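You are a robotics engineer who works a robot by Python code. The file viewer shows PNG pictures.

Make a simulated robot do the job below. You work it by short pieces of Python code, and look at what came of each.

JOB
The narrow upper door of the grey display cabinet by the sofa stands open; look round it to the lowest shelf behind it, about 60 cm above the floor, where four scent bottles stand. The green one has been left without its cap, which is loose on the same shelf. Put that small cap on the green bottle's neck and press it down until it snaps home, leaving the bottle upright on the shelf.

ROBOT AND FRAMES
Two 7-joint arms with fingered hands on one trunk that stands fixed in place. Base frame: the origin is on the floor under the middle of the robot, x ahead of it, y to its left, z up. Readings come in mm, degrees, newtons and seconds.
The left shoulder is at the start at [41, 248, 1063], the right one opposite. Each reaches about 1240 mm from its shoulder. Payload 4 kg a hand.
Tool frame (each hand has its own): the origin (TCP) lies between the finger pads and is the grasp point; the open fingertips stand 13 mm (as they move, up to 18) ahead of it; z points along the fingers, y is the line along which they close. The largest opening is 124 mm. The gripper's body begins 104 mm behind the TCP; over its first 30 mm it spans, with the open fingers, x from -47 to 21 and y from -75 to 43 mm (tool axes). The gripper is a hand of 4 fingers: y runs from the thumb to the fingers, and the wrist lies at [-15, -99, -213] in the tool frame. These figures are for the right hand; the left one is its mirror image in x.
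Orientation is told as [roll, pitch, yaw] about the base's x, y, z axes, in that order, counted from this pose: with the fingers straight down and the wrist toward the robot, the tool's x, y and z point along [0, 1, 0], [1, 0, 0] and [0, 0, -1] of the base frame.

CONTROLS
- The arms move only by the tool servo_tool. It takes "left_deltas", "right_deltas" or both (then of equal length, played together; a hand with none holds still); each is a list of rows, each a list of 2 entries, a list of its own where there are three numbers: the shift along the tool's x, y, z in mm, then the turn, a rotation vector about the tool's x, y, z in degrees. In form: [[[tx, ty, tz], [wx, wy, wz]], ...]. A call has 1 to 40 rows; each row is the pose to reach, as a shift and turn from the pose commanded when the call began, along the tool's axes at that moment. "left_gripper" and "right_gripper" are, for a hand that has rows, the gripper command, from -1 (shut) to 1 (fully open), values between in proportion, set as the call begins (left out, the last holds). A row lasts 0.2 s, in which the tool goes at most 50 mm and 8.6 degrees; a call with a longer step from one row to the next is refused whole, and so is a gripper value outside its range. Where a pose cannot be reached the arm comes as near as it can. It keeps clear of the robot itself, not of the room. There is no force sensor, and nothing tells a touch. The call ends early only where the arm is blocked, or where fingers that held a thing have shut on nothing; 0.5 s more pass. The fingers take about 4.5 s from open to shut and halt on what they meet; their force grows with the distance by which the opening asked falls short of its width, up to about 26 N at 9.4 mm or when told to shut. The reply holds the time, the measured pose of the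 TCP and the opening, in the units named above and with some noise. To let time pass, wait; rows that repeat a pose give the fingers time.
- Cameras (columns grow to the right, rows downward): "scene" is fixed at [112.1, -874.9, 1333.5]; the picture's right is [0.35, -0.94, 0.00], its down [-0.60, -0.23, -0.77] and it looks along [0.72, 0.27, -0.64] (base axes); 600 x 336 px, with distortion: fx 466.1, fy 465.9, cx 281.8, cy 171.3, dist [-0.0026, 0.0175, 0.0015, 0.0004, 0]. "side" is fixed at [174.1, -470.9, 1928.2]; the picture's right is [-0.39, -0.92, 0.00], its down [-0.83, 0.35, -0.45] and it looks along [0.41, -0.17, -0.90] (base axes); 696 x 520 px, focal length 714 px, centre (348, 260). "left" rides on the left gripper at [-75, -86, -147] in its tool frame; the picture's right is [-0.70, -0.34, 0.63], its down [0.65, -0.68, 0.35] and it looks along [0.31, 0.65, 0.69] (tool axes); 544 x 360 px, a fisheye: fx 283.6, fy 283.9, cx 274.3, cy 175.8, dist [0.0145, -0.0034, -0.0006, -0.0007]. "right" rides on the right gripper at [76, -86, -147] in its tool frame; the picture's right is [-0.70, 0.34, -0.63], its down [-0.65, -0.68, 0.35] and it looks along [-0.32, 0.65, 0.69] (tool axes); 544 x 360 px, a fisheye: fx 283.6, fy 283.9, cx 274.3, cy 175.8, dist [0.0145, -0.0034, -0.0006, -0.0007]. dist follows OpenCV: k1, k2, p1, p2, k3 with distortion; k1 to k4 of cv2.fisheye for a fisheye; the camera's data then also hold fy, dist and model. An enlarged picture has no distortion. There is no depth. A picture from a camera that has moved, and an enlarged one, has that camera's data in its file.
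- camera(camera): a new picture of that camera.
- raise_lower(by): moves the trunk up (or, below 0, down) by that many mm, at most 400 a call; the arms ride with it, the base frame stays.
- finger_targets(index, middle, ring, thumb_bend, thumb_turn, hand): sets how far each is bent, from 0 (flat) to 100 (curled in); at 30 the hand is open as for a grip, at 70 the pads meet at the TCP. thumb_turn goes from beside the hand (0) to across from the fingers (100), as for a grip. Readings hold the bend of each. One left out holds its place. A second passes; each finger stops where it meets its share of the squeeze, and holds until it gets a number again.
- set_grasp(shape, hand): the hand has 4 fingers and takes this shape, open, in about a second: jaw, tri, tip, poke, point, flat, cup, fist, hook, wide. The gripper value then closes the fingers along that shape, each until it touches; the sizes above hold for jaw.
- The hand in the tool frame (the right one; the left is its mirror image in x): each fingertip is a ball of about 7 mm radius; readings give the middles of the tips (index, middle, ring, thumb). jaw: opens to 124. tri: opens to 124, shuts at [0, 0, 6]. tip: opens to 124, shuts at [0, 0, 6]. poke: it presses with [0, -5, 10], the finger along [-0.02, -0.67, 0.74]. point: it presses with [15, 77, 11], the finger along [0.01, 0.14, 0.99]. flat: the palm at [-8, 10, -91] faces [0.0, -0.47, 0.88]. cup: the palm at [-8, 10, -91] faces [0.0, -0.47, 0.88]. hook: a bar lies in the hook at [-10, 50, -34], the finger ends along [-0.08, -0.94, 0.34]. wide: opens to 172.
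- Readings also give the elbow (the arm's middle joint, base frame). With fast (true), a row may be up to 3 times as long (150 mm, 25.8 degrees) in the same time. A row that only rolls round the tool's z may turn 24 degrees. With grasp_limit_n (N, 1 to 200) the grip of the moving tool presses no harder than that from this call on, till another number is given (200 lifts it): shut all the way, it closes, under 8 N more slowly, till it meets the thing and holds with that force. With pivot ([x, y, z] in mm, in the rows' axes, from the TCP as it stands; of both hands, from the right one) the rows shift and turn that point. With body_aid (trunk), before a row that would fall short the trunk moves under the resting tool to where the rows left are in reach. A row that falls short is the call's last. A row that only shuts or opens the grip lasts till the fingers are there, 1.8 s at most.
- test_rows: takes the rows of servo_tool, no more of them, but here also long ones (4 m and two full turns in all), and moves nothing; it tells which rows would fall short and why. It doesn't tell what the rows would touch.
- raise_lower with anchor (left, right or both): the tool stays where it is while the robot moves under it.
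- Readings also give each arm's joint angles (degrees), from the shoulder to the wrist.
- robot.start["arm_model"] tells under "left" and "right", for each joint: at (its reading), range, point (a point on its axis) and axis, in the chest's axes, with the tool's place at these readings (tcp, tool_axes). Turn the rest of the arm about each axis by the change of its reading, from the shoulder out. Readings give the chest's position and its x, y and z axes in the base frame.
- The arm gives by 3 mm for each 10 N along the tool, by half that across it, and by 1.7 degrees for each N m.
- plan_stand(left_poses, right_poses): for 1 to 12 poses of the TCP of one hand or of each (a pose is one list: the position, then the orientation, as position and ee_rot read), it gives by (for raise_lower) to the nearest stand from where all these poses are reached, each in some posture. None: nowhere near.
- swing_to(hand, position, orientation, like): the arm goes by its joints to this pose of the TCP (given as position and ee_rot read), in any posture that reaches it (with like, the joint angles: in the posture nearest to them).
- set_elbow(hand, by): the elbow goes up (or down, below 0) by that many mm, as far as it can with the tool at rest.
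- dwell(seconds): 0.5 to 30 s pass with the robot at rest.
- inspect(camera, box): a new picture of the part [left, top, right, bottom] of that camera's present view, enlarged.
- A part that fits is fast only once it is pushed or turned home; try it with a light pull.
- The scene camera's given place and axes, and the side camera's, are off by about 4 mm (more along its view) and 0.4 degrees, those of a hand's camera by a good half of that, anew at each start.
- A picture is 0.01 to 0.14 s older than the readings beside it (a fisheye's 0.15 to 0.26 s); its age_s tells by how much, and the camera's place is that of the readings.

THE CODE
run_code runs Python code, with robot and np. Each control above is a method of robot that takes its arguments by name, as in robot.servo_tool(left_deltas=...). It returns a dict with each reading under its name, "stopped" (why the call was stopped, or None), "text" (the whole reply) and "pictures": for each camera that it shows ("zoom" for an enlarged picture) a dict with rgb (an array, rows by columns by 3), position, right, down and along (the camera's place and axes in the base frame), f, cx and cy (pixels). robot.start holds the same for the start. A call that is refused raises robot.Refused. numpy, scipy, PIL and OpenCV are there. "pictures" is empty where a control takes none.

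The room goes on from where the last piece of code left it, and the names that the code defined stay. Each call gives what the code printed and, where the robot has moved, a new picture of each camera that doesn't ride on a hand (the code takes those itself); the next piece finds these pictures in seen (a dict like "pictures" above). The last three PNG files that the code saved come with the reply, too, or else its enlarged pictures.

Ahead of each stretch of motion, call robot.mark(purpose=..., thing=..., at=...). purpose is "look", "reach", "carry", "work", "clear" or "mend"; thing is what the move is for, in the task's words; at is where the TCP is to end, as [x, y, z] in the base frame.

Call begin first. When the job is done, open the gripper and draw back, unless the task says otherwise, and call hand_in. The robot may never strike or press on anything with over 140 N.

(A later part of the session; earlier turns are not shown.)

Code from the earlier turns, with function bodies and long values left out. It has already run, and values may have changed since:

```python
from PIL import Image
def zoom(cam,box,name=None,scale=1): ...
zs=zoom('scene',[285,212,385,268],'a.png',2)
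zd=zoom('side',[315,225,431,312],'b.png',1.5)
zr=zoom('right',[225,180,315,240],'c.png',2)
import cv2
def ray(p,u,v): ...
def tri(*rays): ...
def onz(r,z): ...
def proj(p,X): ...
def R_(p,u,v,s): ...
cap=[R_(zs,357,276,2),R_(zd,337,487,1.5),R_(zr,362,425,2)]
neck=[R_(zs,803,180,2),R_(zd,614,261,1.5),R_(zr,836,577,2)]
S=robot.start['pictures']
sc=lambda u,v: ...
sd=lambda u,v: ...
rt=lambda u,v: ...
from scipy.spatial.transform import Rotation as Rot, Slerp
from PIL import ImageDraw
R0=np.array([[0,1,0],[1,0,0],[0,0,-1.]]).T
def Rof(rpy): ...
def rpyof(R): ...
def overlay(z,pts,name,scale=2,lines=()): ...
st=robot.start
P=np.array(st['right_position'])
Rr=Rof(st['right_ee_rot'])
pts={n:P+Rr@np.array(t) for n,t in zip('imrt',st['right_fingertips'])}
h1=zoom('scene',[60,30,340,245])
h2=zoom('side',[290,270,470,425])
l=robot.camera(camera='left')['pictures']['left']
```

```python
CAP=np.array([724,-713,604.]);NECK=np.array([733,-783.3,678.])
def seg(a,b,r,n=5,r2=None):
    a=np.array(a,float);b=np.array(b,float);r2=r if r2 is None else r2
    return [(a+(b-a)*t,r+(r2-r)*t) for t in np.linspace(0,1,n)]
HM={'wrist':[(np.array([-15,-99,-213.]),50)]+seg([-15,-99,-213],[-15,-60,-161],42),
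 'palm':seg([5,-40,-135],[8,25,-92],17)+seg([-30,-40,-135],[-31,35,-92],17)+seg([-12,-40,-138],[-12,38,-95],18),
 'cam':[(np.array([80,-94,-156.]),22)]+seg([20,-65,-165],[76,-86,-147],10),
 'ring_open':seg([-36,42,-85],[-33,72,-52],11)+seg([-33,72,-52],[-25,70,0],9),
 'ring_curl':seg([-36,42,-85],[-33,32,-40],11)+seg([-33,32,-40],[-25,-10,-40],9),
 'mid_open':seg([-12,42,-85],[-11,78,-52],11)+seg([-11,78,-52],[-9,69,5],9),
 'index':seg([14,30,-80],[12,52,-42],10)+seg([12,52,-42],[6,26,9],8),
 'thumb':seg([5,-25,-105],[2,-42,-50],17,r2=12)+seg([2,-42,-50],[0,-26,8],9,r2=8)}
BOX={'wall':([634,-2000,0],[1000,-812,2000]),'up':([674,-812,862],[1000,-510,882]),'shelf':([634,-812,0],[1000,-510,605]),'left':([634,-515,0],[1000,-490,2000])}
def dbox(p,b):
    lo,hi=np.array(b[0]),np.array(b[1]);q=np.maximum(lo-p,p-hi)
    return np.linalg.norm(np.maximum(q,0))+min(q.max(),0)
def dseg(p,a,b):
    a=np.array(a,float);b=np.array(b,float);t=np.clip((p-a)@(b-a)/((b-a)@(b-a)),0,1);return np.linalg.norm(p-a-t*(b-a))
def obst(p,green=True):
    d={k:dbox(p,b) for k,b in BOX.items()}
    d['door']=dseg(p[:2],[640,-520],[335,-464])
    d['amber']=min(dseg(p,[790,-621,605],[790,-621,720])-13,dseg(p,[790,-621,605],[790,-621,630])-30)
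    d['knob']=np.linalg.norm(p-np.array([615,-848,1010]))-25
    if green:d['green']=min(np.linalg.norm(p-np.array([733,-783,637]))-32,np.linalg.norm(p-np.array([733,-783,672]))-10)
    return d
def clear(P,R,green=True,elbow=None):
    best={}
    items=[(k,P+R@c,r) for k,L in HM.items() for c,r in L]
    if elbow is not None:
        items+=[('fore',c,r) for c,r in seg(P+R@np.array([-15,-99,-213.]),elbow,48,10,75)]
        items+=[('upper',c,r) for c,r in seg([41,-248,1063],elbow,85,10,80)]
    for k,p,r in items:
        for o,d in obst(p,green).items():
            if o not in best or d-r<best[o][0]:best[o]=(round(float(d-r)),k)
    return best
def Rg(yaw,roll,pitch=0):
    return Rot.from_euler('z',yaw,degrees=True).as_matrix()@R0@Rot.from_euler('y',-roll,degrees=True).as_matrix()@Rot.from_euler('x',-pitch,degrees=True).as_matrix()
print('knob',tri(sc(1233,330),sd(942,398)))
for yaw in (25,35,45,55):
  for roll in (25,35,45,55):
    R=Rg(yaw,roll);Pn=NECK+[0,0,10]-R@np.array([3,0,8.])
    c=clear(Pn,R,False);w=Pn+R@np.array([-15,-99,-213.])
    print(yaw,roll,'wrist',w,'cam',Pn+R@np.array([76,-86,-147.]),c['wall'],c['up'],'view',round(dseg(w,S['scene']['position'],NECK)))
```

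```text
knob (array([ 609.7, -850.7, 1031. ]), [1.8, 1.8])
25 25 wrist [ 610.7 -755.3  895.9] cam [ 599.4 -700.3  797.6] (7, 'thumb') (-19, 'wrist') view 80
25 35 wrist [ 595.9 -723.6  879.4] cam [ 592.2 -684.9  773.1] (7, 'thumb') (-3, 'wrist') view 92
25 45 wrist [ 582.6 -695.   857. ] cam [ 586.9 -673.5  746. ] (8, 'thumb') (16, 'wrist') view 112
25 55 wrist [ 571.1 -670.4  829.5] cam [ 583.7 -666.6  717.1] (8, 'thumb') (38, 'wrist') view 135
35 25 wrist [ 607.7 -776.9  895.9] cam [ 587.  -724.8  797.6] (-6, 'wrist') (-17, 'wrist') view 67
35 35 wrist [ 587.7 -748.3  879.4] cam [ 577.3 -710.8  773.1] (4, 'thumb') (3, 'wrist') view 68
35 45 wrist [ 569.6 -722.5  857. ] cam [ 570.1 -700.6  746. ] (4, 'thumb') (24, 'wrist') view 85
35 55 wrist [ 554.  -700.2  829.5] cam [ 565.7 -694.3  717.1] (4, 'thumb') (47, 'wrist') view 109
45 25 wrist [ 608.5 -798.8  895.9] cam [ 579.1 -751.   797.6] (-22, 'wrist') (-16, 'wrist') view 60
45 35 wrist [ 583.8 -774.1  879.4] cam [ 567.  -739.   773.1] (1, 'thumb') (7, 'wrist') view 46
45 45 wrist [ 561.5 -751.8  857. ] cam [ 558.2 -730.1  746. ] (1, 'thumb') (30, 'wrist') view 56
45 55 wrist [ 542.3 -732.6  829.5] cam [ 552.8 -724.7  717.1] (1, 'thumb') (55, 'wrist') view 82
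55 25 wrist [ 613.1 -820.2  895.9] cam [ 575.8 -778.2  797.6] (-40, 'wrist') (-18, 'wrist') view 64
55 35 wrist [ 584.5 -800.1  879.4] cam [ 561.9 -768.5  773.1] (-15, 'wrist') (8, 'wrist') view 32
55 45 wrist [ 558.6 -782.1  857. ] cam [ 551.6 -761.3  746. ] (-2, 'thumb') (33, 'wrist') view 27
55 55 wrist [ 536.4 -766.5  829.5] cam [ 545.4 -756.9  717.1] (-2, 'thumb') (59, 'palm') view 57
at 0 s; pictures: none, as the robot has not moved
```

```python
from scipy.optimize import least_squares
AM=robot.start['arm_model']['right']
def fk(q,st):
    Rm=np.eye(3);t=np.zeros(3);ps=[]
    for i in range(7):
        p=np.array(AM['point'][i]);a=np.array(AM['axis'][i]);ps.append(Rm@p+t)
        Ri=Rot.from_rotvec(a*np.radians(q[i]-AM['at'][i])).as_matrix()
        t=t+Rm@(p-Ri@p);Rm=Rm@Ri
    C=np.array(st['chest axes']).T;c=np.array(st['chest position'])
    return c+C@(Rm@np.array(AM['tcp'])+t),C@Rm@np.array(AM['tool_axes']).T,[c+C@p for p in ps]
def ik(P,R,q0,st):
    def f(q):
        p,r,_=fk(q,st);return np.r_[p-P,300*Rot.from_matrix(r@R.T).as_rotvec(),0.02*(q-q0)]
    return least_squares(f,q0).x
def rows_to(P0,Ra,poses):
    return [[(Ra.T@(p-P0)).tolist(),Rot.from_matrix(Ra.T@r).as_rotvec(degrees=True).tolist()] for p,r in poses]
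q0=np.array(st['right_joint angles'])
print(fk(q0,st)[0],fk(q0,st)[2][3])
for yaw,roll in ((30,48),(25,50)):
    R=Rg(yaw,roll);off=R@np.array([3,0,8.])
    Pc=CAP+[0,0,16]-off;Pn=NECK+[0,0,10]-off
    q=q0.copy();sl=Slerp([0,1],Rot.from_matrix([Rr,R]))
    for t in np.linspace(.1,1,10):
        p=P+(Pc+[-60,10,80]-P)*t;r=sl(t).as_matrix();q=ik(p,r,q,st);e=fk(q,st)[2][3]
        print(round(t,1),q,e,{k:v for k,v in clear(p,r,True,e).items() if v[0]<60})
    for p,g in ((Pc,True),(Pn,False)):
        q=ik(p,R,q,st);e=fk(q,st)[2][3];print(p,q,e,clear(p,R,g,e))
    print(rpyof(R))
    print(robot.test_rows(right_deltas=rows_to(P,Rr,[(Pc+[-60,10,80],R),(Pc,R),(Pc+[0,0,85],R),(Pn+[0,0,15],R),(Pn,R)]))['text'])
```

```text
[ 492.1 -606.4  921.9] [ -60.5 -716.2 1267. ]
0.1 [ 39.8 115.2 -41.5 125.1  82.4 -37.4  26.6] [ -38.1 -728.  1248.7] {'door': (31, 'cam')}
0.2 [ 38.3 112.4 -41.4 124.5  74.2 -37.5  27.4] [ -21.7 -737.2 1230.1] {'door': (31, 'cam')}
0.3 [ 37.2 109.4 -41.6 123.7  66.2 -37.8  27.6] [  -6.2 -745.7 1208.5] {'up': (47, 'ring_open'), 'door': (33, 'cam')}
0.4 [ 36.4 106.4 -42.1 122.7  58.5 -38.3  27.3] [   8.3 -753.1 1185.3] {'up': (29, 'mid_open'), 'door': (37, 'cam')}
0.5 [ 35.6 103.4 -42.7 121.5  51.1 -38.6  26.5] [  22.  -758.9 1161.4] {'up': (15, 'mid_open'), 'door': (41, 'cam')}
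0.6 [ 34.9 100.4 -43.4 120.   43.9 -38.7  25.4] [  34.9 -763.3 1137.2] {'up': (3, 'ring_open'), 'door': (47, 'cam')}
0.7 [ 34.2  97.4 -44.2 118.2  36.9 -38.5  24.1] [  47.  -766.2 1112.9] {'up': (9, 'ring_open'), 'door': (54, 'cam')}
0.8 [ 33.5  94.6 -45.  116.2  30.1 -37.9  22.7] [  58.5 -767.7 1088.5] {'up': (19, 'palm')}
0.9 [ 32.7  91.7 -45.8 113.9  23.4 -37.   21.2] [  69.2 -767.9 1064.1] {'up': (31, 'palm')}
1.0 [ 32.   88.8 -46.4 111.2  16.6 -35.8  19.8] [  79.3 -766.7 1039.5] {'up': (51, 'palm'), 'amber': (56, 'mid_open')}
[ 722.  -709.6  627.6] [ 34.8  77.2 -48.4  99.1  14.7 -33.4  13.5] [ 125.7 -748.5  947.2] {'wall': (76, 'thumb'), 'up': (87, 'wrist'), 'shelf': (4, 'index'), 'left': (86, 'wrist'), 'door': (73, 'wrist'), 'amber': (4, 'mid_open'), 'knob': (231, 'fore'), 'green': (25, 'thumb')}
[ 731.  -779.9  695.6] [ 40.   81.9 -48.9  95.2  29.8 -28.6   1. ] [ 114.3 -758.3  990.3] {'wall': (6, 'thumb'), 'up': (27, 'wrist'), 'shelf': (72, 'index'), 'left': (146, 'wrist'), 'door': (140, 'wrist'), 'amber': (71, 'mid_open'), 'knob': (147, 'wrist')}
[-48.   0.  30.]
every row is in reach
right fingertips at the last pose, as now bent (base frame): [[790.0, -744.0, 690.0], [796.0, -753.0, 703.0], [801.0, -759.0, 719.0], [672.0, -815.0, 699.0]]
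0.1 [ 39.6 115.1 -41.2 125.3  81.7 -37.9  27.6] [ -37.3 -728.3 1248.5] {'door': (29, 'cam')}
0.2 [ 38.1 112.2 -40.9 124.7  72.8 -38.7  29.2] [ -20.  -737.9 1228.8] {'door': (28, 'cam')}
0.3 [ 37.  109.  -40.9 124.   64.3 -39.9  30. ] [  -3.6 -746.8 1205.8] {'up': (47, 'ring_open'), 'door': (28, 'cam')}
0.4 [ 36.  105.7 -41.2 123.1  56.2 -41.1  30.1] [  11.9 -754.3 1181. ] {'up': (28, 'mid_open'), 'door': (30, 'cam')}
0.5 [ 35.1 102.5 -41.6 122.   48.5 -42.3  29.6] [  26.5 -760.2 1155.3] {'up': (13, 'mid_open'), 'door': (32, 'cam')}
0.6 [ 34.2  99.3 -42.2 120.6  41.1 -43.2  28.7] [  40.3 -764.5 1129. ] {'up': (2, 'ring_open'), 'door': (36, 'cam')}
0.7 [ 33.4  96.1 -42.8 118.9  33.9 -43.7  27.4] [  53.1 -767.  1102.5] {'up': (9, 'ring_open'), 'door': (42, 'cam')}
0.8 [ 32.6  93.  -43.5 116.9  26.9 -43.9  25.9] [  65.1 -767.9 1075.9] {'up': (18, 'palm'), 'door': (48, 'cam')}
0.9 [ 31.9  89.9 -44.2 114.6  20.  -43.7  24.2] [  76.1 -767.3 1049.3] {'up': (31, 'palm'), 'door': (54, 'wrist')}
1.0 [ 31.2  86.8 -44.9 112.   13.2 -43.   22.7] [  86.4 -765.1 1022.8] {'up': (52, 'palm'), 'door': (54, 'wrist'), 'amber': (54, 'mid_open')}
[ 722.2 -709.2  627.4] [ 33.9  75.3 -46.8  99.7  10.  -40.   17.3] [ 131.4 -743.6  931.6] {'wall': (78, 'thumb'), 'up': (87, 'wrist'), 'shelf': (4, 'index'), 'left': (67, 'wrist'), 'door': (53, 'wrist'), 'amber': (4, 'mid_open'), 'knob': (243, 'fore'), 'green': (27, 'thumb')}
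[ 731.2 -779.5  695.4] [ 38.3  80.3 -46.5  96.1  22.1 -34.8   8. ] [ 119.7 -755.4  977.1] {'wall': (8, 'thumb'), 'up': (27, 'wrist'), 'shelf': (72, 'index'), 'left': (127, 'wrist'), 'door': (121, 'wrist'), 'amber': (73, 'mid_open'), 'knob': (160, 'fore')}
[-50.   0.  25.]
every row is in reach
right fingertips at the last pose, as now bent (base frame): [[793.0, -749.0, 690.0], [798.0, -759.0, 703.0], [802.0, -764.0, 719.0], [669.0, -809.0, 698.0]]
at 0 s; pictures: scene, side
```

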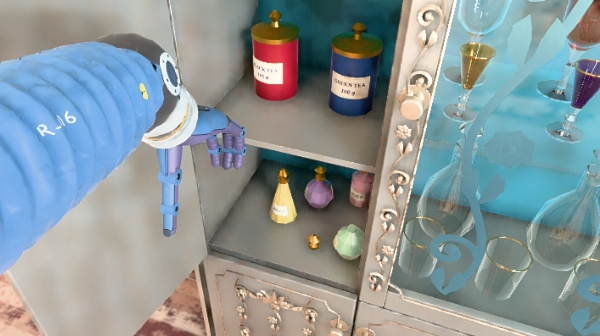

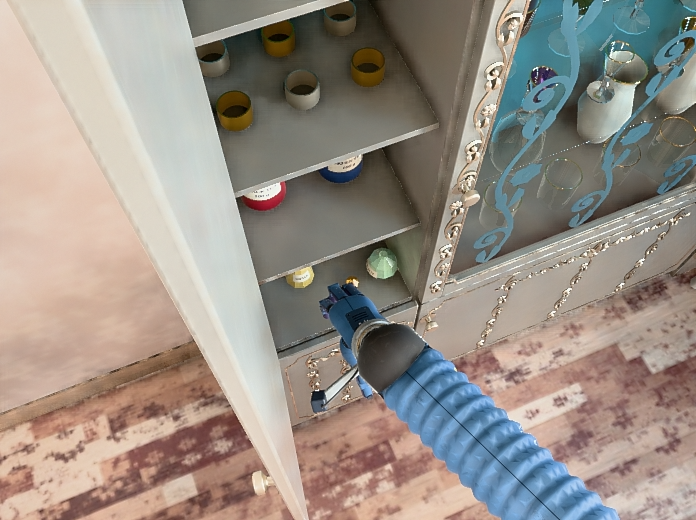

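```python
robot.mark(purpose='reach',thing='small cap',at=[722,-710,628])
st=robot.set_grasp(shape='tip',hand='right')
print(st['text'])
def zoom(cam,box,name=None,scale=1):
    z=robot.inspect(camera=cam,box=[int(b) for b in box])['pictures']['zoom']
    if name: overlay(z,{},name,scale)
    return z
def tips(st):
    P=np.array(st['right_position']);R=Rof(st['right_ee_rot'])
    return {n:P+R@np.array(t) for n,t in zip('imrt',st['right_fingertips'])}
r=robot.camera(camera='right')['pictures']['right'];overlay(r,tips(st),'a.png',2)
h1=zoom('scene',[60,30,340,245]);overlay(h1,tips(st),'b.png',2)
```

```text
clock: 0.9
left_position: [836.6, -86.1, 922.2]
left_ee_rot: [0.2, 0.1, -0.1]
left_grip_width: 123.5
left_shape: jaw
left_bend: [30.0, 30.0, 30.0, 30.0, 98.0]
left_fingertips: [[-8.5, 69.8, 4.8], [8.9, 68.8, 5.0], [25.8, 70.1, 0.2], [0.3, -69.0, 1.1]]
left_joint angles: [82.4, 11.8, -58.7, 89.0, 37.1, -98.9, 57.4]
left_elbow: [541.3, 322.1, 940.6]
right_position: [495.8, -610.8, 916.2]
right_ee_rot: [0.2, 0.2, -0.2]
right_grip_width: 123.1
right_shape: tip
right_bend: [30.0, 91.0, 94.0, 31.0, 98.0]
right_fingertips: [[-1.0, 69.0, 5.6], [-8.2, -7.5, -53.5], [-24.4, -10.1, -64.2], [-0.3, -68.6, 0.5]]
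right_joint angles: [42.2, 118.4, -41.7, 126.4, 90.5, -37.9, 26.0]
right_elbow: [-61.0, -718.1, 1269.2]
trunk travel left (down, up): [-227.0, 251.0]
chest position: [6.8, -3.4, 1067.6]
chest axes: [[0.9879, 0.0006, -0.1551], [0.0, 1.0, 0.004], [0.1551, -0.0039, 0.9879]]
at 1 s; pictures: scene, side, a.png, b.png
```

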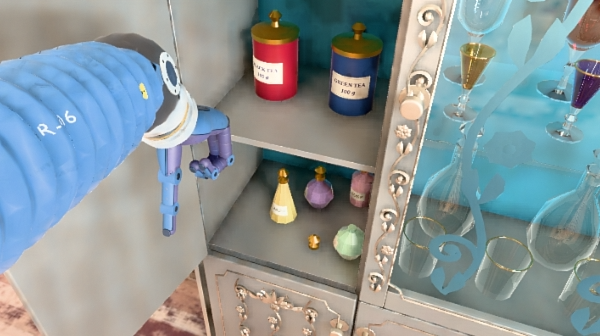

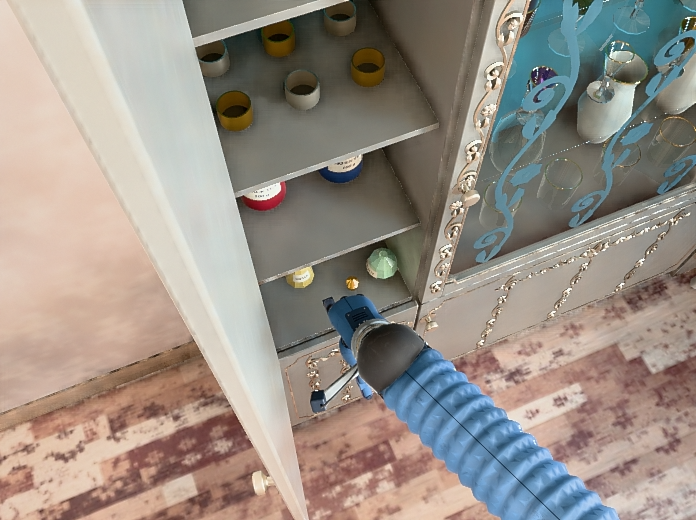

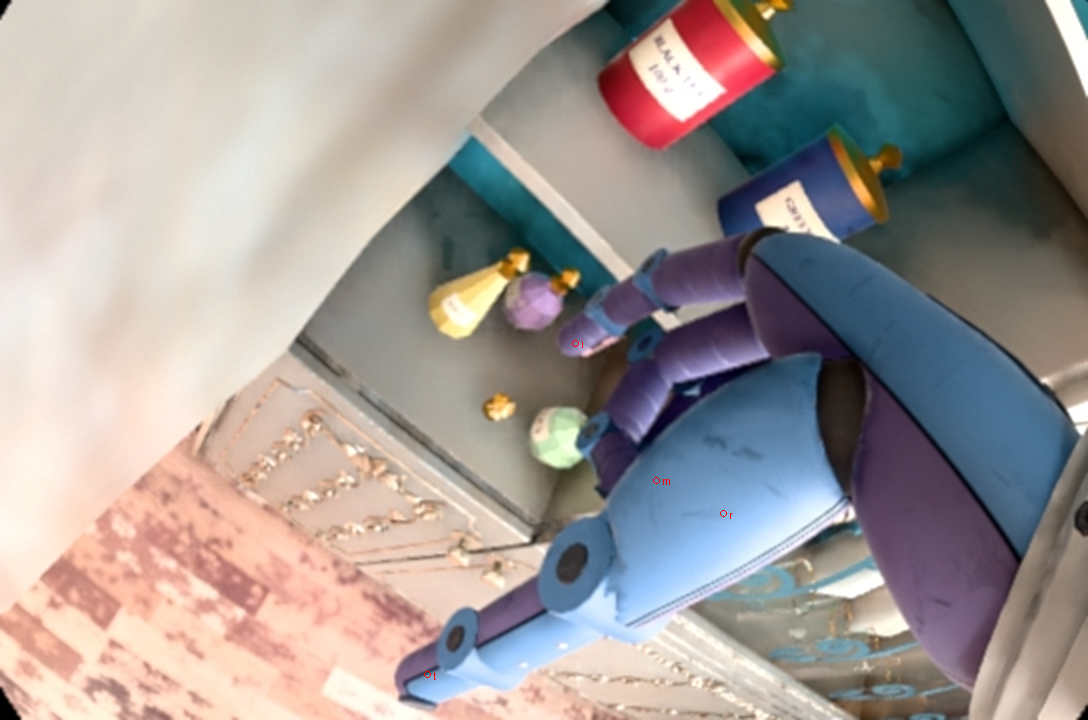

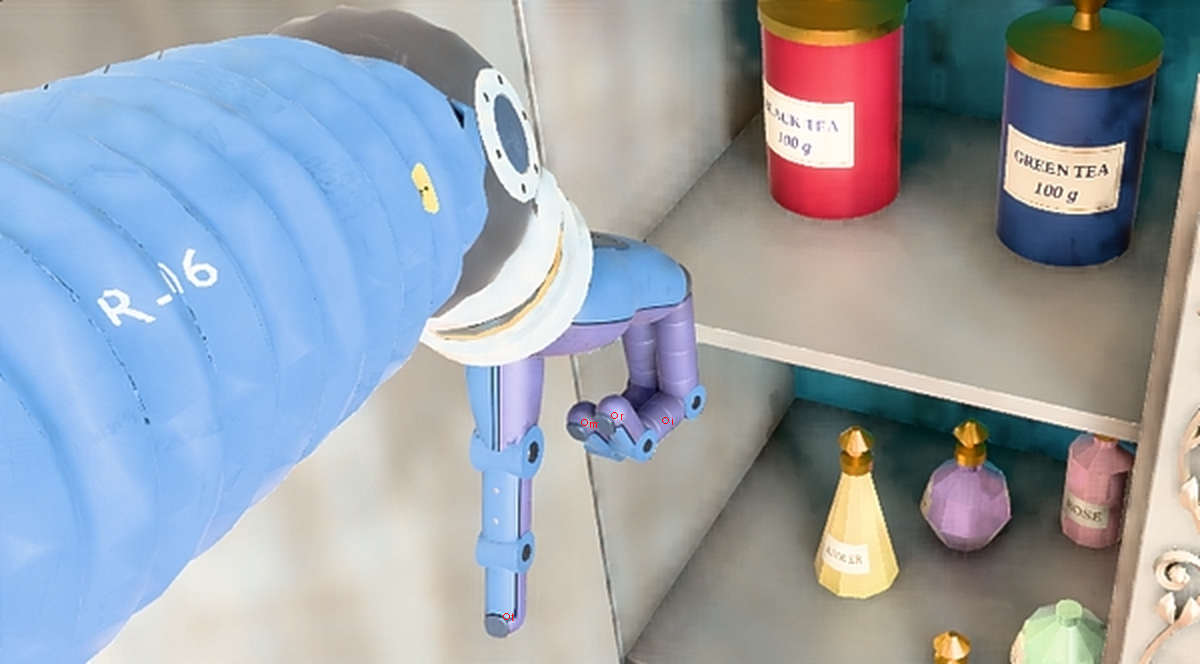

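```python
HM.pop('ring_open');HM.pop('mid_open')
HM['mid_curl']=seg([-12,42,-85],[-11,38,-38],11)+seg([-11,38,-38],[-9,5,-35],9)
HM['index']=seg([14,30,-80],[8,54,-42],10)+seg([8,54,-42],[0,30,9],8)
RG=Rg(28,48)
cmdP=np.array(st['right_position']);cmdR=Rof(st['right_ee_rot'])
def bez(C,t):
    C=[np.array(c,float) for c in C]
    while len(C)>1:C=[a+(b-a)*t for a,b in zip(C,C[1:])]
    return C[0]
def ease(n):
    t=np.arange(1,n+1)/n;return t*t*(3-2*t)
def path(C,Ra,Rb,n):
    sl=Slerp([0,1],Rot.from_matrix([Ra,Rb]))
    return [(bez(C,t),sl(min(t,1)).as_matrix()) for t in ease(n)]
Pc=CAP+[0,0,16]-RG@np.array([0,0,8.])
Ppre=Pc-RG[:,2]*42
poses=path([cmdP,[515,-660,770],Ppre+[-60,0,50],Ppre],cmdR,RG,16)
q=np.array(st['right_joint angles']);pp=cmdP
for p,r in poses:
    q=ik(p,r,q,st);e=fk(q,st)[2][3]
    print(p,round(np.linalg.norm(p-pp)),e,{k:v for k,v in clear(p,r,True,e).items() if v[0]<60});pp=p
print(robot.test_rows(right_deltas=rows_to(cmdP,cmdR,poses))['text'])
```

```text
[ 496.5 -612.4  911.3] 5 [ -54.2 -719.7 1262. ] {'door': (32, 'cam')}
[ 498.9 -617.   897.8] 14 [ -49.3 -722.1 1258.6] {'door': (34, 'cam')}
[ 503.8 -623.7  877.7] 22 [ -41.  -726.8 1250.5] {'door': (37, 'cam')}
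[ 512.3 -631.8  853.3] 27 [ -29.5 -734.2 1235.6] {'door': (39, 'cam')}
[ 525.  -640.5  826.5] 31 [ -15.2 -743.3 1213.5] {'door': (42, 'cam')}
[ 541.9 -649.1  799.3] 33 [   1.6 -752.4 1185.8] {'door': (44, 'cam')}
[ 562.6 -657.   773.1] 34 [  20.  -760.1 1154.4] {'door': (45, 'cam')}
[ 585.9 -663.9  748.8] 34 [  38.9 -765.4 1120.8] {'up': (45, 'ring_curl'), 'door': (46, 'cam')}
[ 610.2 -669.6  726.9] 33 [  57.  -767.8 1086.8] {'up': (38, 'palm'), 'door': (46, 'cam')}
[ 633.9 -673.8  707.9] 31 [  73.8 -767.5 1054.7] {'up': (44, 'palm'), 'door': (47, 'cam')}
[ 655.6 -676.8  691.7] 27 [  88.4 -765.2 1026.5] {'up': (55, 'palm'), 'door': (47, 'cam')}
[ 673.9 -678.7  678.3] 23 [ 100.6 -761.8 1003.4] {'shelf': (59, 'thumb'), 'door': (47, 'cam'), 'amber': (58, 'index')}
[ 688.3 -679.7  667.8] 18 [ 109.9 -758.2  985.6] {'shelf': (49, 'thumb'), 'door': (48, 'cam'), 'amber': (45, 'index')}
[ 698.4 -680.1  660. ] 13 [ 116.5 -755.2  973. ] {'shelf': (41, 'index'), 'door': (44, 'wrist'), 'amber': (37, 'index')}
[ 704.5 -680.2  655.1] 8 [ 120.4 -753.2  965.4] {'shelf': (36, 'index'), 'door': (42, 'wrist'), 'amber': (32, 'index'), 'green': (59, 'thumb')}
[ 706.6 -680.2  653.5] 3 [ 121.7 -752.5  962.8] {'shelf': (34, 'index'), 'door': (41, 'wrist'), 'amber': (29, 'index'), 'green': (58, 'thumb')}
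every row is in reach
right fingertips at the last pose, as now bent (base frame): [[769.0, -650.0, 652.0], [684.0, -652.0, 698.0], [682.0, -656.0, 716.0], [646.0, -713.0, 655.0]]
at 1 s; pictures: scene, side
```

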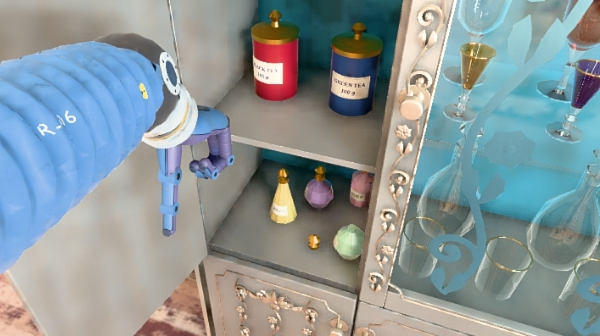

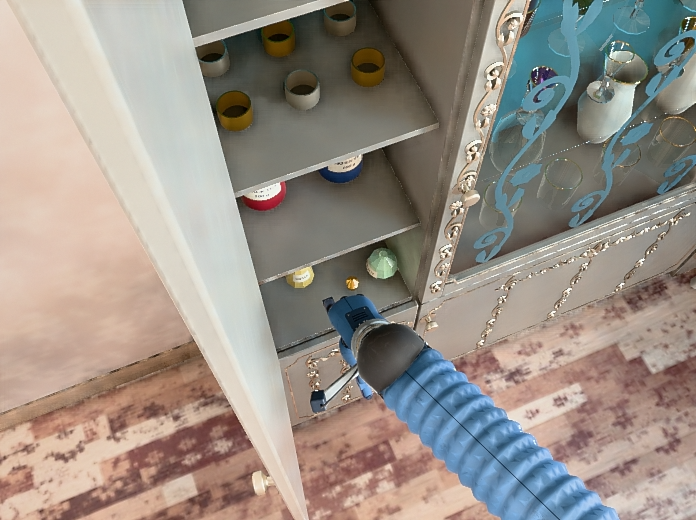

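```python
zd0=zoom('side',[315,225,431,312]);zs_oth=zoom('scene',[265,160,365,216]);zs0=zoom('scene',[285,212,385,268]);zr0=zoom('right',[225,180,315,240]);st0=st
o,d=sc(18,820);n=np.cross([305,-55,0],[0,0,1.]);print('door edge',o+d*((np.array([640,-520,0])-o)@n)/(d@n))
Ppre=Pc+[-12,16,38]
poses=path([cmdP,[515,-680,770],Ppre+[-65,-5,40],Ppre],cmdR,RG,17)
print(min(min(v[0] for v in clear(p,r).values()) for p,r in poses))
def go(poses,**k):
    global cmdP,cmdR,st
    st=robot.servo_tool(right_deltas=rows_to(cmdP,cmdR,poses),**k)
    cmdP,cmdR=poses[-1]
    print('stopped',st['stopped'],'cmd',cmdP,rpyof(cmdR))
    for key in ('clock','right_position','right_ee_rot','right_grip_width','right_bend','right_fingertips','right_joint angles','right_elbow','chest position','left_position'):print(key,st[key])
    return st
robot.mark(purpose='reach',thing='small cap',at=Pc.tolist())
go(poses,right_gripper=-0.3)
print(st['text'][-300:])
r=robot.camera(camera='right')['pictures']['right'];overlay(r,{**tips(st),'cap':CAP+[0,0,33],'neck':NECK},'a.png',2)
def zat(cam,X,w,h=None):
    p=robot.camera(camera=cam)['pictures'][cam];u,v=proj(p,X)[0];h=h or w*p['rgb'].shape[0]/p['rgb'].shape[1]
    return zoom(cam,[u-w/2,v-h/2,u+w/2,v+h/2])
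zr1=zat('right',CAP+[0,0,35],130);overlay(zr1,{**tips(st),'cap':CAP+[0,0,33],'neck':NECK},'b.png',2)
zs1=zat('scene',CAP+[0,-20,35],100);overlay(zs1,{**tips(st),'cap':CAP+[0,0,33],'neck':NECK},'c.png',2)
st1=st
```

```text
door edge [ 314.2 -461.2  901.1]
29
stopped None cmd [ 709.2 -691.8  663.4] [-48.   0.  28.]
clock 5.3
right_position [708.9, -689.8, 665.3]
right_ee_rot [-48.1, -0.2, 28.1]
right_grip_width 45.0
right_bend [56.0, 93.0, 95.0, 55.0, 100.0]
right_fingertips [[0.6, 29.3, 5.2], [-8.6, -5.5, -57.0], [-24.5, -9.7, -67.3], [-0.3, -30.4, 7.4]]
right_joint angles [34.5, 80.2, -46.2, 105.7, 15.9, -39.5, 15.3]
right_elbow [117.1, -758.5, 969.7]
chest position [6.8, -3.9, 1068.0]
left_position [837.6, -86.6, 922.8]
 -46.2, 105.7, 15.9, -39.5, 15.3]
right_elbow: [117.1, -758.5, 969.7]
right joints allow a turn about the tool's z of: [360.0, -190.0]
trunk travel left (down, up): [-227.0, 251.0]
chest position: [6.8, -3.9, 1068.0]
chest axes: [[0.9878, 0.0007, -0.156], [0.0, 1.0, 0.0041], [0.156, -0.004, 0.9878]]
at 5 s; pictures: scene, side, a.png, b.png, c.png
```

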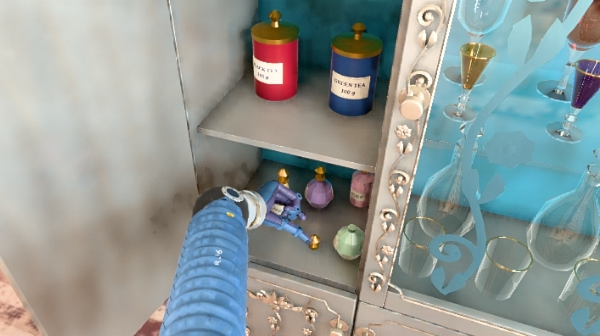

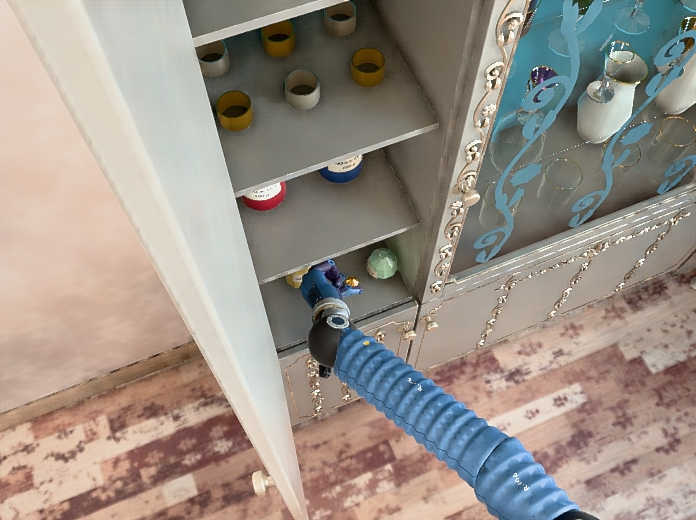

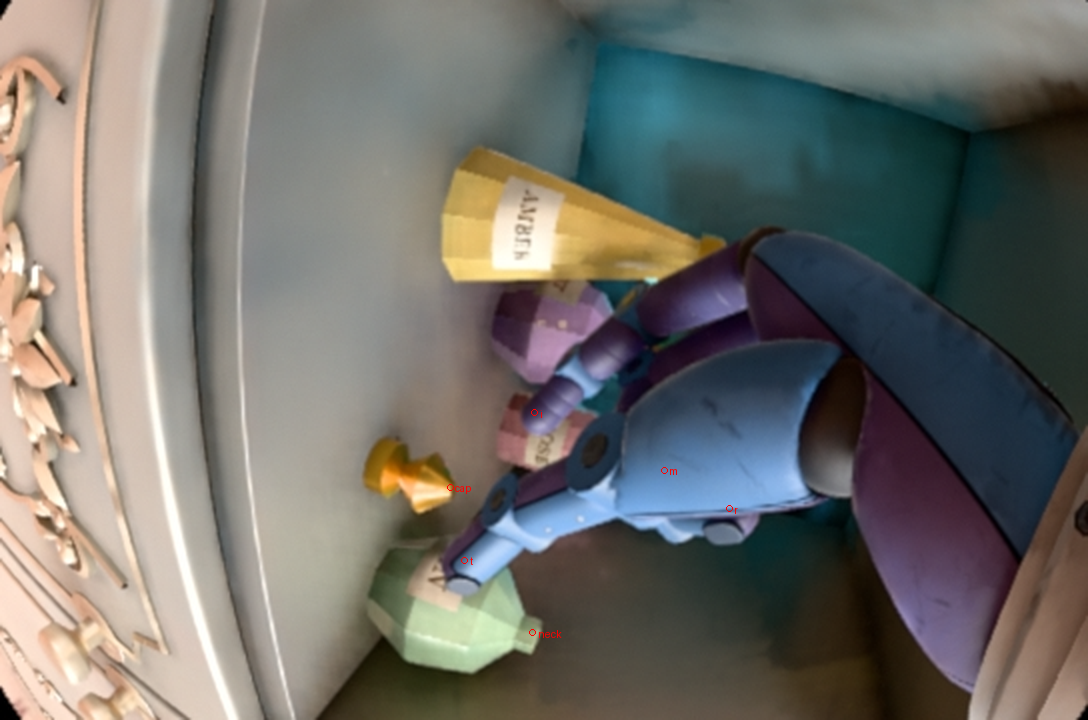

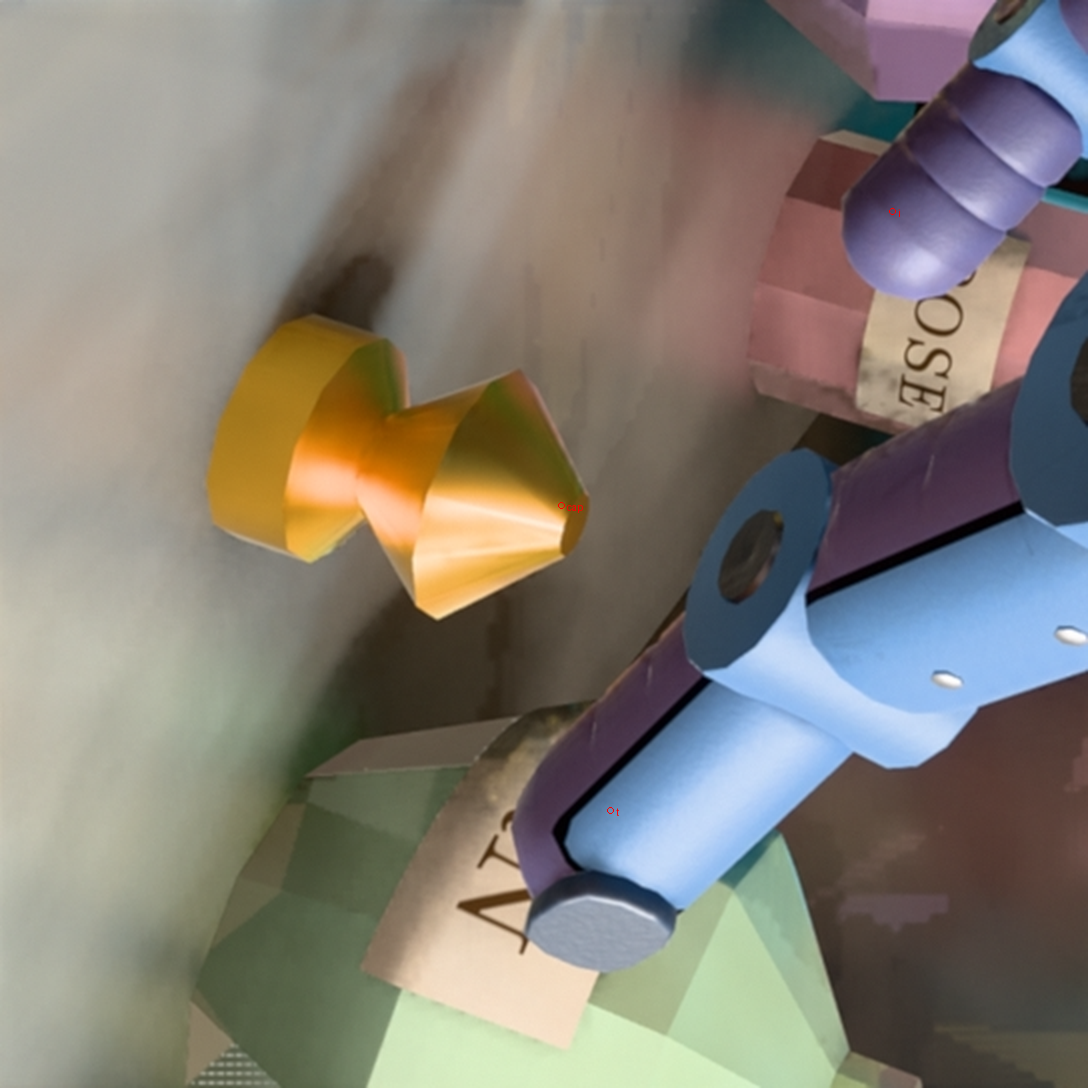

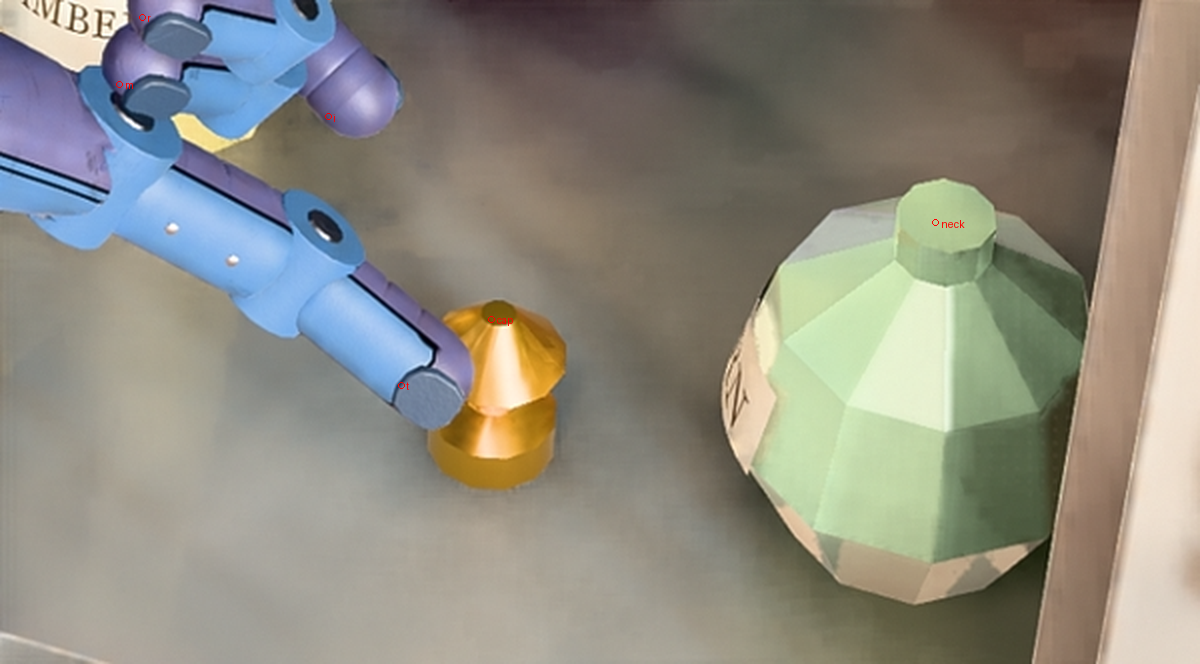

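```python
for i in range(4):
    r=robot.camera(camera='right');print(r.keys(),r['pictures']['right']['position'],r['pictures']['right']['along']*100)
zd1=zat('side',CAP+[0,-20,35],116);overlay(zd1,{**tips(st),'cap':CAP+[0,0,33],'neck':NECK},'a.png',2)
zr1n=zat('right',NECK+[0,0,-30],110);overlay(zr1n,{'neck':NECK},'b.png',2)
overlay(zs_oth,{},'c.png',2)
```

```text
dict_keys(['stopped', 'text', 'taken', 'pictures']) [ 558.9 -590.5  706.4] [ 91.5 -33.4 -22.5]
dict_keys(['stopped', 'text', 'taken', 'pictures']) [ 558.9 -590.5  706.4] [ 91.5 -33.4 -22.5]
dict_keys(['stopped', 'text', 'taken', 'pictures']) [ 558.9 -590.5  706.4] [ 91.5 -33.4 -22.5]
dict_keys(['stopped', 'text', 'taken', 'pictures']) [ 558.9 -590.5  706.4] [ 91.5 -33.4 -22.5]
at 5 s; pictures: a.png, b.png, c.png
```

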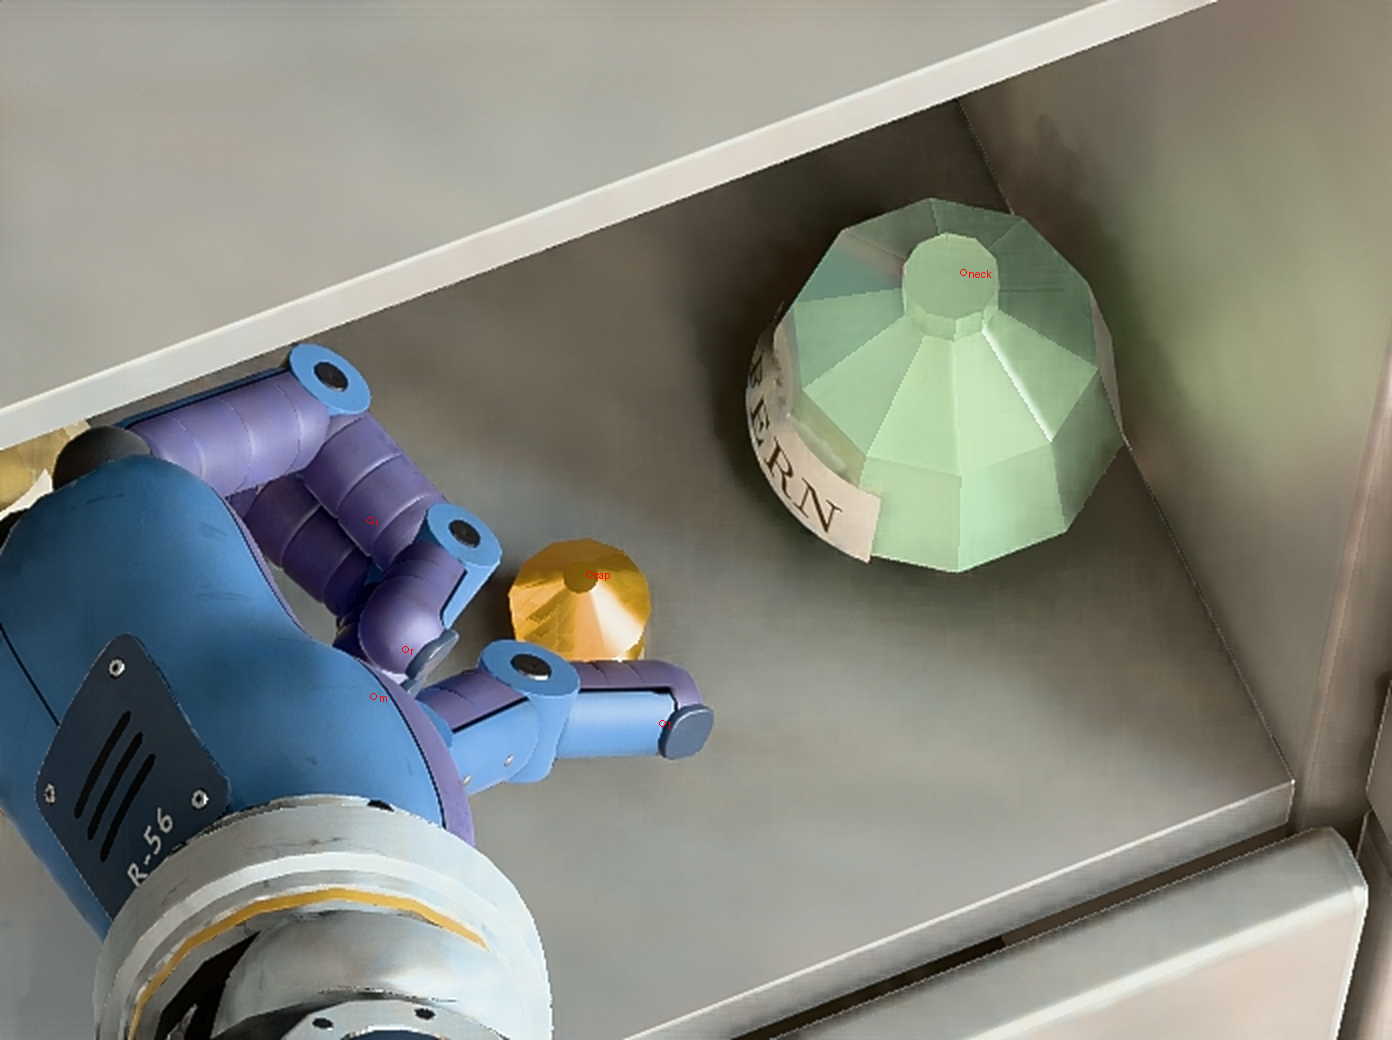

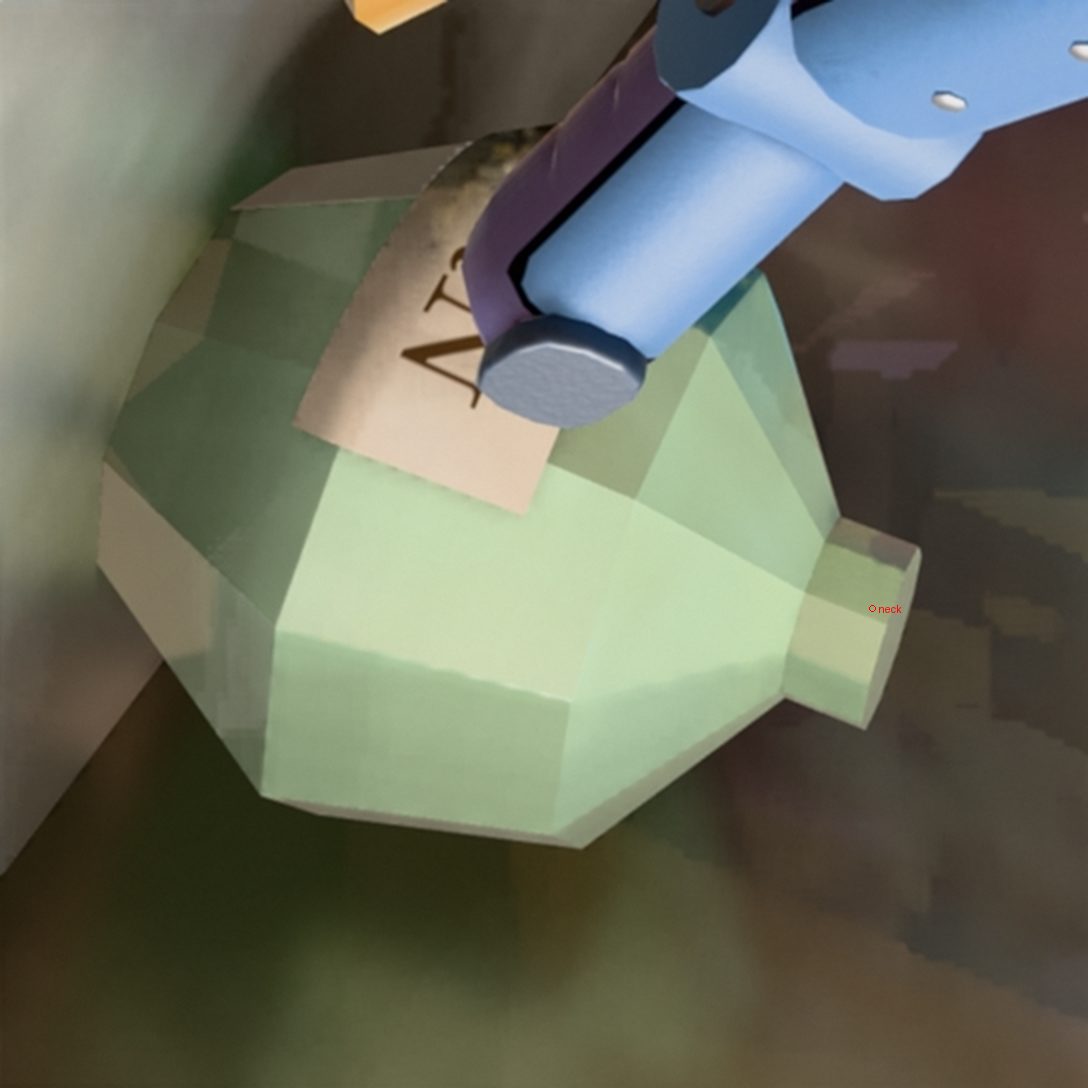

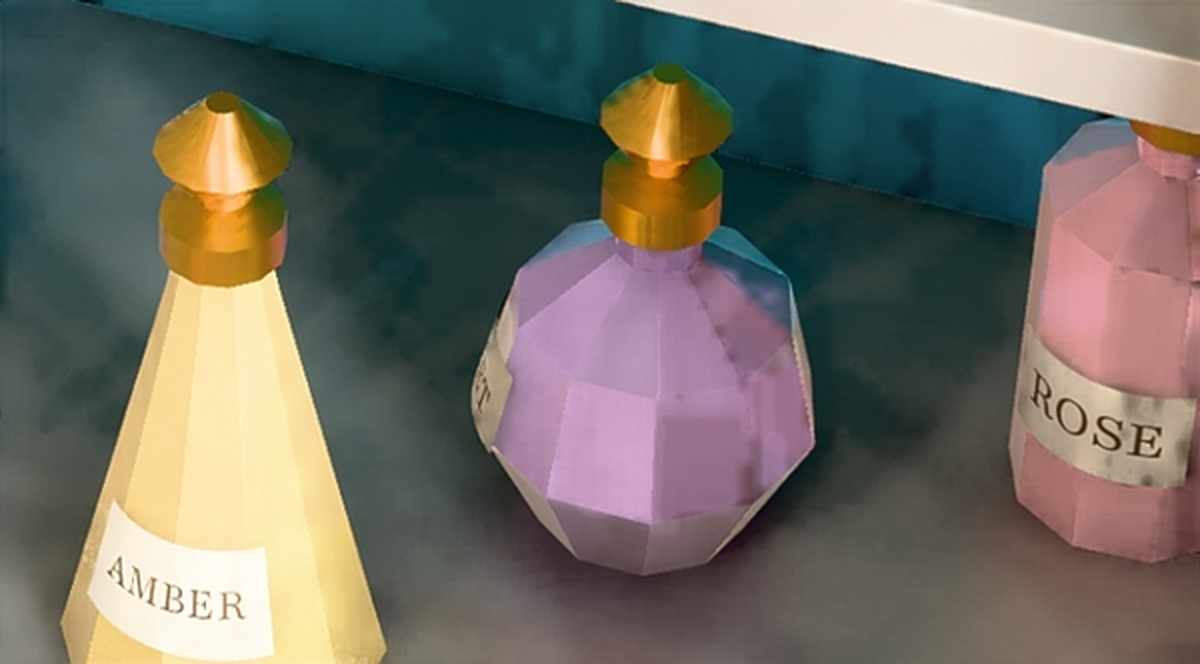

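```python
OBS=[('scene',None,zs,2,'cap',357,276,1),('scene',None,zs,2,'neck',803,180,1),('scene',None,zs1,2,'cap',498,313,1),('scene',None,zs1,2,'neck',946,215,1),
('scene',None,zs1,2,('tip',1,0),355,99,3),('scene',None,zs1,2,('tip',1,3),428,376,5),('scene',None,zs1,2,'s1',172,229,1),('scene',None,zs1,2,'s2',233,261,1),
('side',None,zd1,2,'cap',581,577,1),('side',None,zd1,2,'neck',951,277,1),('side',None,zd1,2,('tip',1,3),655,708,5),('side',None,zd1,2,('tip',1,2),402,632,5),('side',None,zd1,2,'s1',467,780,1.5),('side',None,zd1,2,'s2',508,761,1.5),
('right',1,zr1,2,'cap',574,526,2),('right',1,zr1,2,('tip',1,0),912,230,5),('right',1,zr1,2,('tip',1,3),603,825,8),('right',1,zr1n,2,'neck',893,638,2),('right',1,zr1,2,'s1',1071,635,2),('right',1,zr1,2,'s2',947,679,2),
('right',0,zr,2,'cap',362,425,1.5),('right',0,zr,2,'neck',836,577,1.5),('right',0,zr,2,('tip',0,1),843,148,7),('right',0,zr,2,('tip',0,2),1056,268,7)]
STS=[robot.start,st1]
PT0={'cap':CAP+[0,0,33],'neck':NECK.copy(),'s1':np.array([660,-680,690.]),'s2':np.array([665,-690,680.])}
def ba():
    names=list(PT0);ns=len(STS)
    def unpack(x):
        return dict(zip(('scene','side','right'),x[:18].reshape(3,6))),x[18:18+6*ns].reshape(ns,6),{n:PT0[n]+v for n,v in zip(names,x[18+6*ns:].reshape(-1,3))}
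    def pose(i,pe):
        return np.array(STS[i]['right_position'])+pe[i,:3],Rot.from_rotvec(pe[i,3:],degrees=True).as_matrix()@Rof(STS[i]['right_ee_rot'])
    def f(x):
        ce,pe,pt=unpack(x);res=[]
        for cam,i,z,s,n,u,v,sg in OBS:
            if isinstance(n,tuple):
                p,r=pose(n[1],pe);X=p+r@np.array(STS[n[1]]['right_fingertips'][n[2]])
            else:X=pt[n]
            if cam=='right':
                p,r=pose(i,pe);X=np.array(STS[i]['right_position'])+Rof(STS[i]['right_ee_rot'])@(r.T@(X-p))
            res+=list((((proj(fix(z,ce[cam]),X)[0]+.5)*s-.5)-[u,v])/sg)
        for c,(a,b) in (('scene',(3,.3)),('side',(3,.3)),('right',(1.6,.18))):res+=list(ce[c][:3]/a)+list(ce[c][3:]/b)
        res+=list((pe/[.5,.5,.5,.1,.1,.1]).ravel())
        return np.array(res)
    sol=least_squares(f,np.zeros(18+6*ns+3*len(names)))
    print('res',sol.fun)
    return unpack(sol.x)
def fix(z,e):
    A=np.stack([z['right'],z['down'],z['along']],1);A2=A@Rot.from_rotvec(e[3:],degrees=True).as_matrix()
    return {**z,'position':z['position']+A@e[:3],'right':A2[:,0],'down':A2[:,1],'along':A2[:,2]}
CE,PE,PT=ba();print(CE,PE,PT)
PROF=[(0,10.8),(8,10.8),(13,5.5),(22.5,11.9),(33,3)]
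def rings(base,prof=PROF,Rc=np.eye(3)):
    a=np.linspace(0,2*np.pi,41)
    return [base+np.stack([r*np.cos(a),r*np.sin(a),a*0+h],1)@Rc.T for h,r in prof]
NP=[(0,8.2),(-8,8.2)]
overlay(fix(zr1,CE['right']),tips(st),'a.png',2,rings(PT['cap']-[0,0,33]))
overlay(fix(zs1,CE['scene']),tips(st),'b.png',2,rings(PT['cap']-[0,0,33])+rings(PT['neck'],NP))
```

```text
res [-0.3  0.4 -0.2 -0.2  0.7 -0.8 -0.5  0.4 -0.2  0.8 -0.1 -0.9  0.5  0.1
 -0.   0.1 -0.3  0.5  0.5 -0.7  0.2 -0.4 -0.4 -0.2 -0.7  0.6  0.3 -0.
 -0.1 -0.2 -0.7 -1.8  2.7  0.6 -0.3  0.3  0.1  0.1  0.1 -0.2  0.3  0.4
 -0.2 -0.4 -0.5  0.3 -1.4  1.2 -0.2  0.6  1.8 -0.3 -0.8 -0.3 -0.2  0.2
 -1.1 -0.3  0.2 -0.4 -0.6 -0.5  1.4 -0.3 -0.9 -0.4  0.2 -0.3  0.2 -0.4
 -0.2  0.  -0.3  0.1 -0.   0.4 -0.  -0.4]
{'scene': array([-0.5,  1.7,  5.5, -0.1, -0.2, -0.1]), 'side': array([-0.5,  0.6, -3.4, -0.1,  0.1, -0.1]), 'right': array([-1. , -0.8,  2.2, -0.1, -0.2, -0.1])} [[ 0.1 -0.1  0.1 -0.  -0.   0. ]
 [-0.1  0.1 -0.   0.  -0.  -0. ]] {'cap': array([ 719.7, -710.7,  638.8]), 'neck': array([ 729.4, -780.6,  679.1]), 's1': array([ 671.6, -670.3,  692. ]), 's2': array([ 675.3, -679.1,  684.3])}
at 5 s; pictures: a.png, b.png
```

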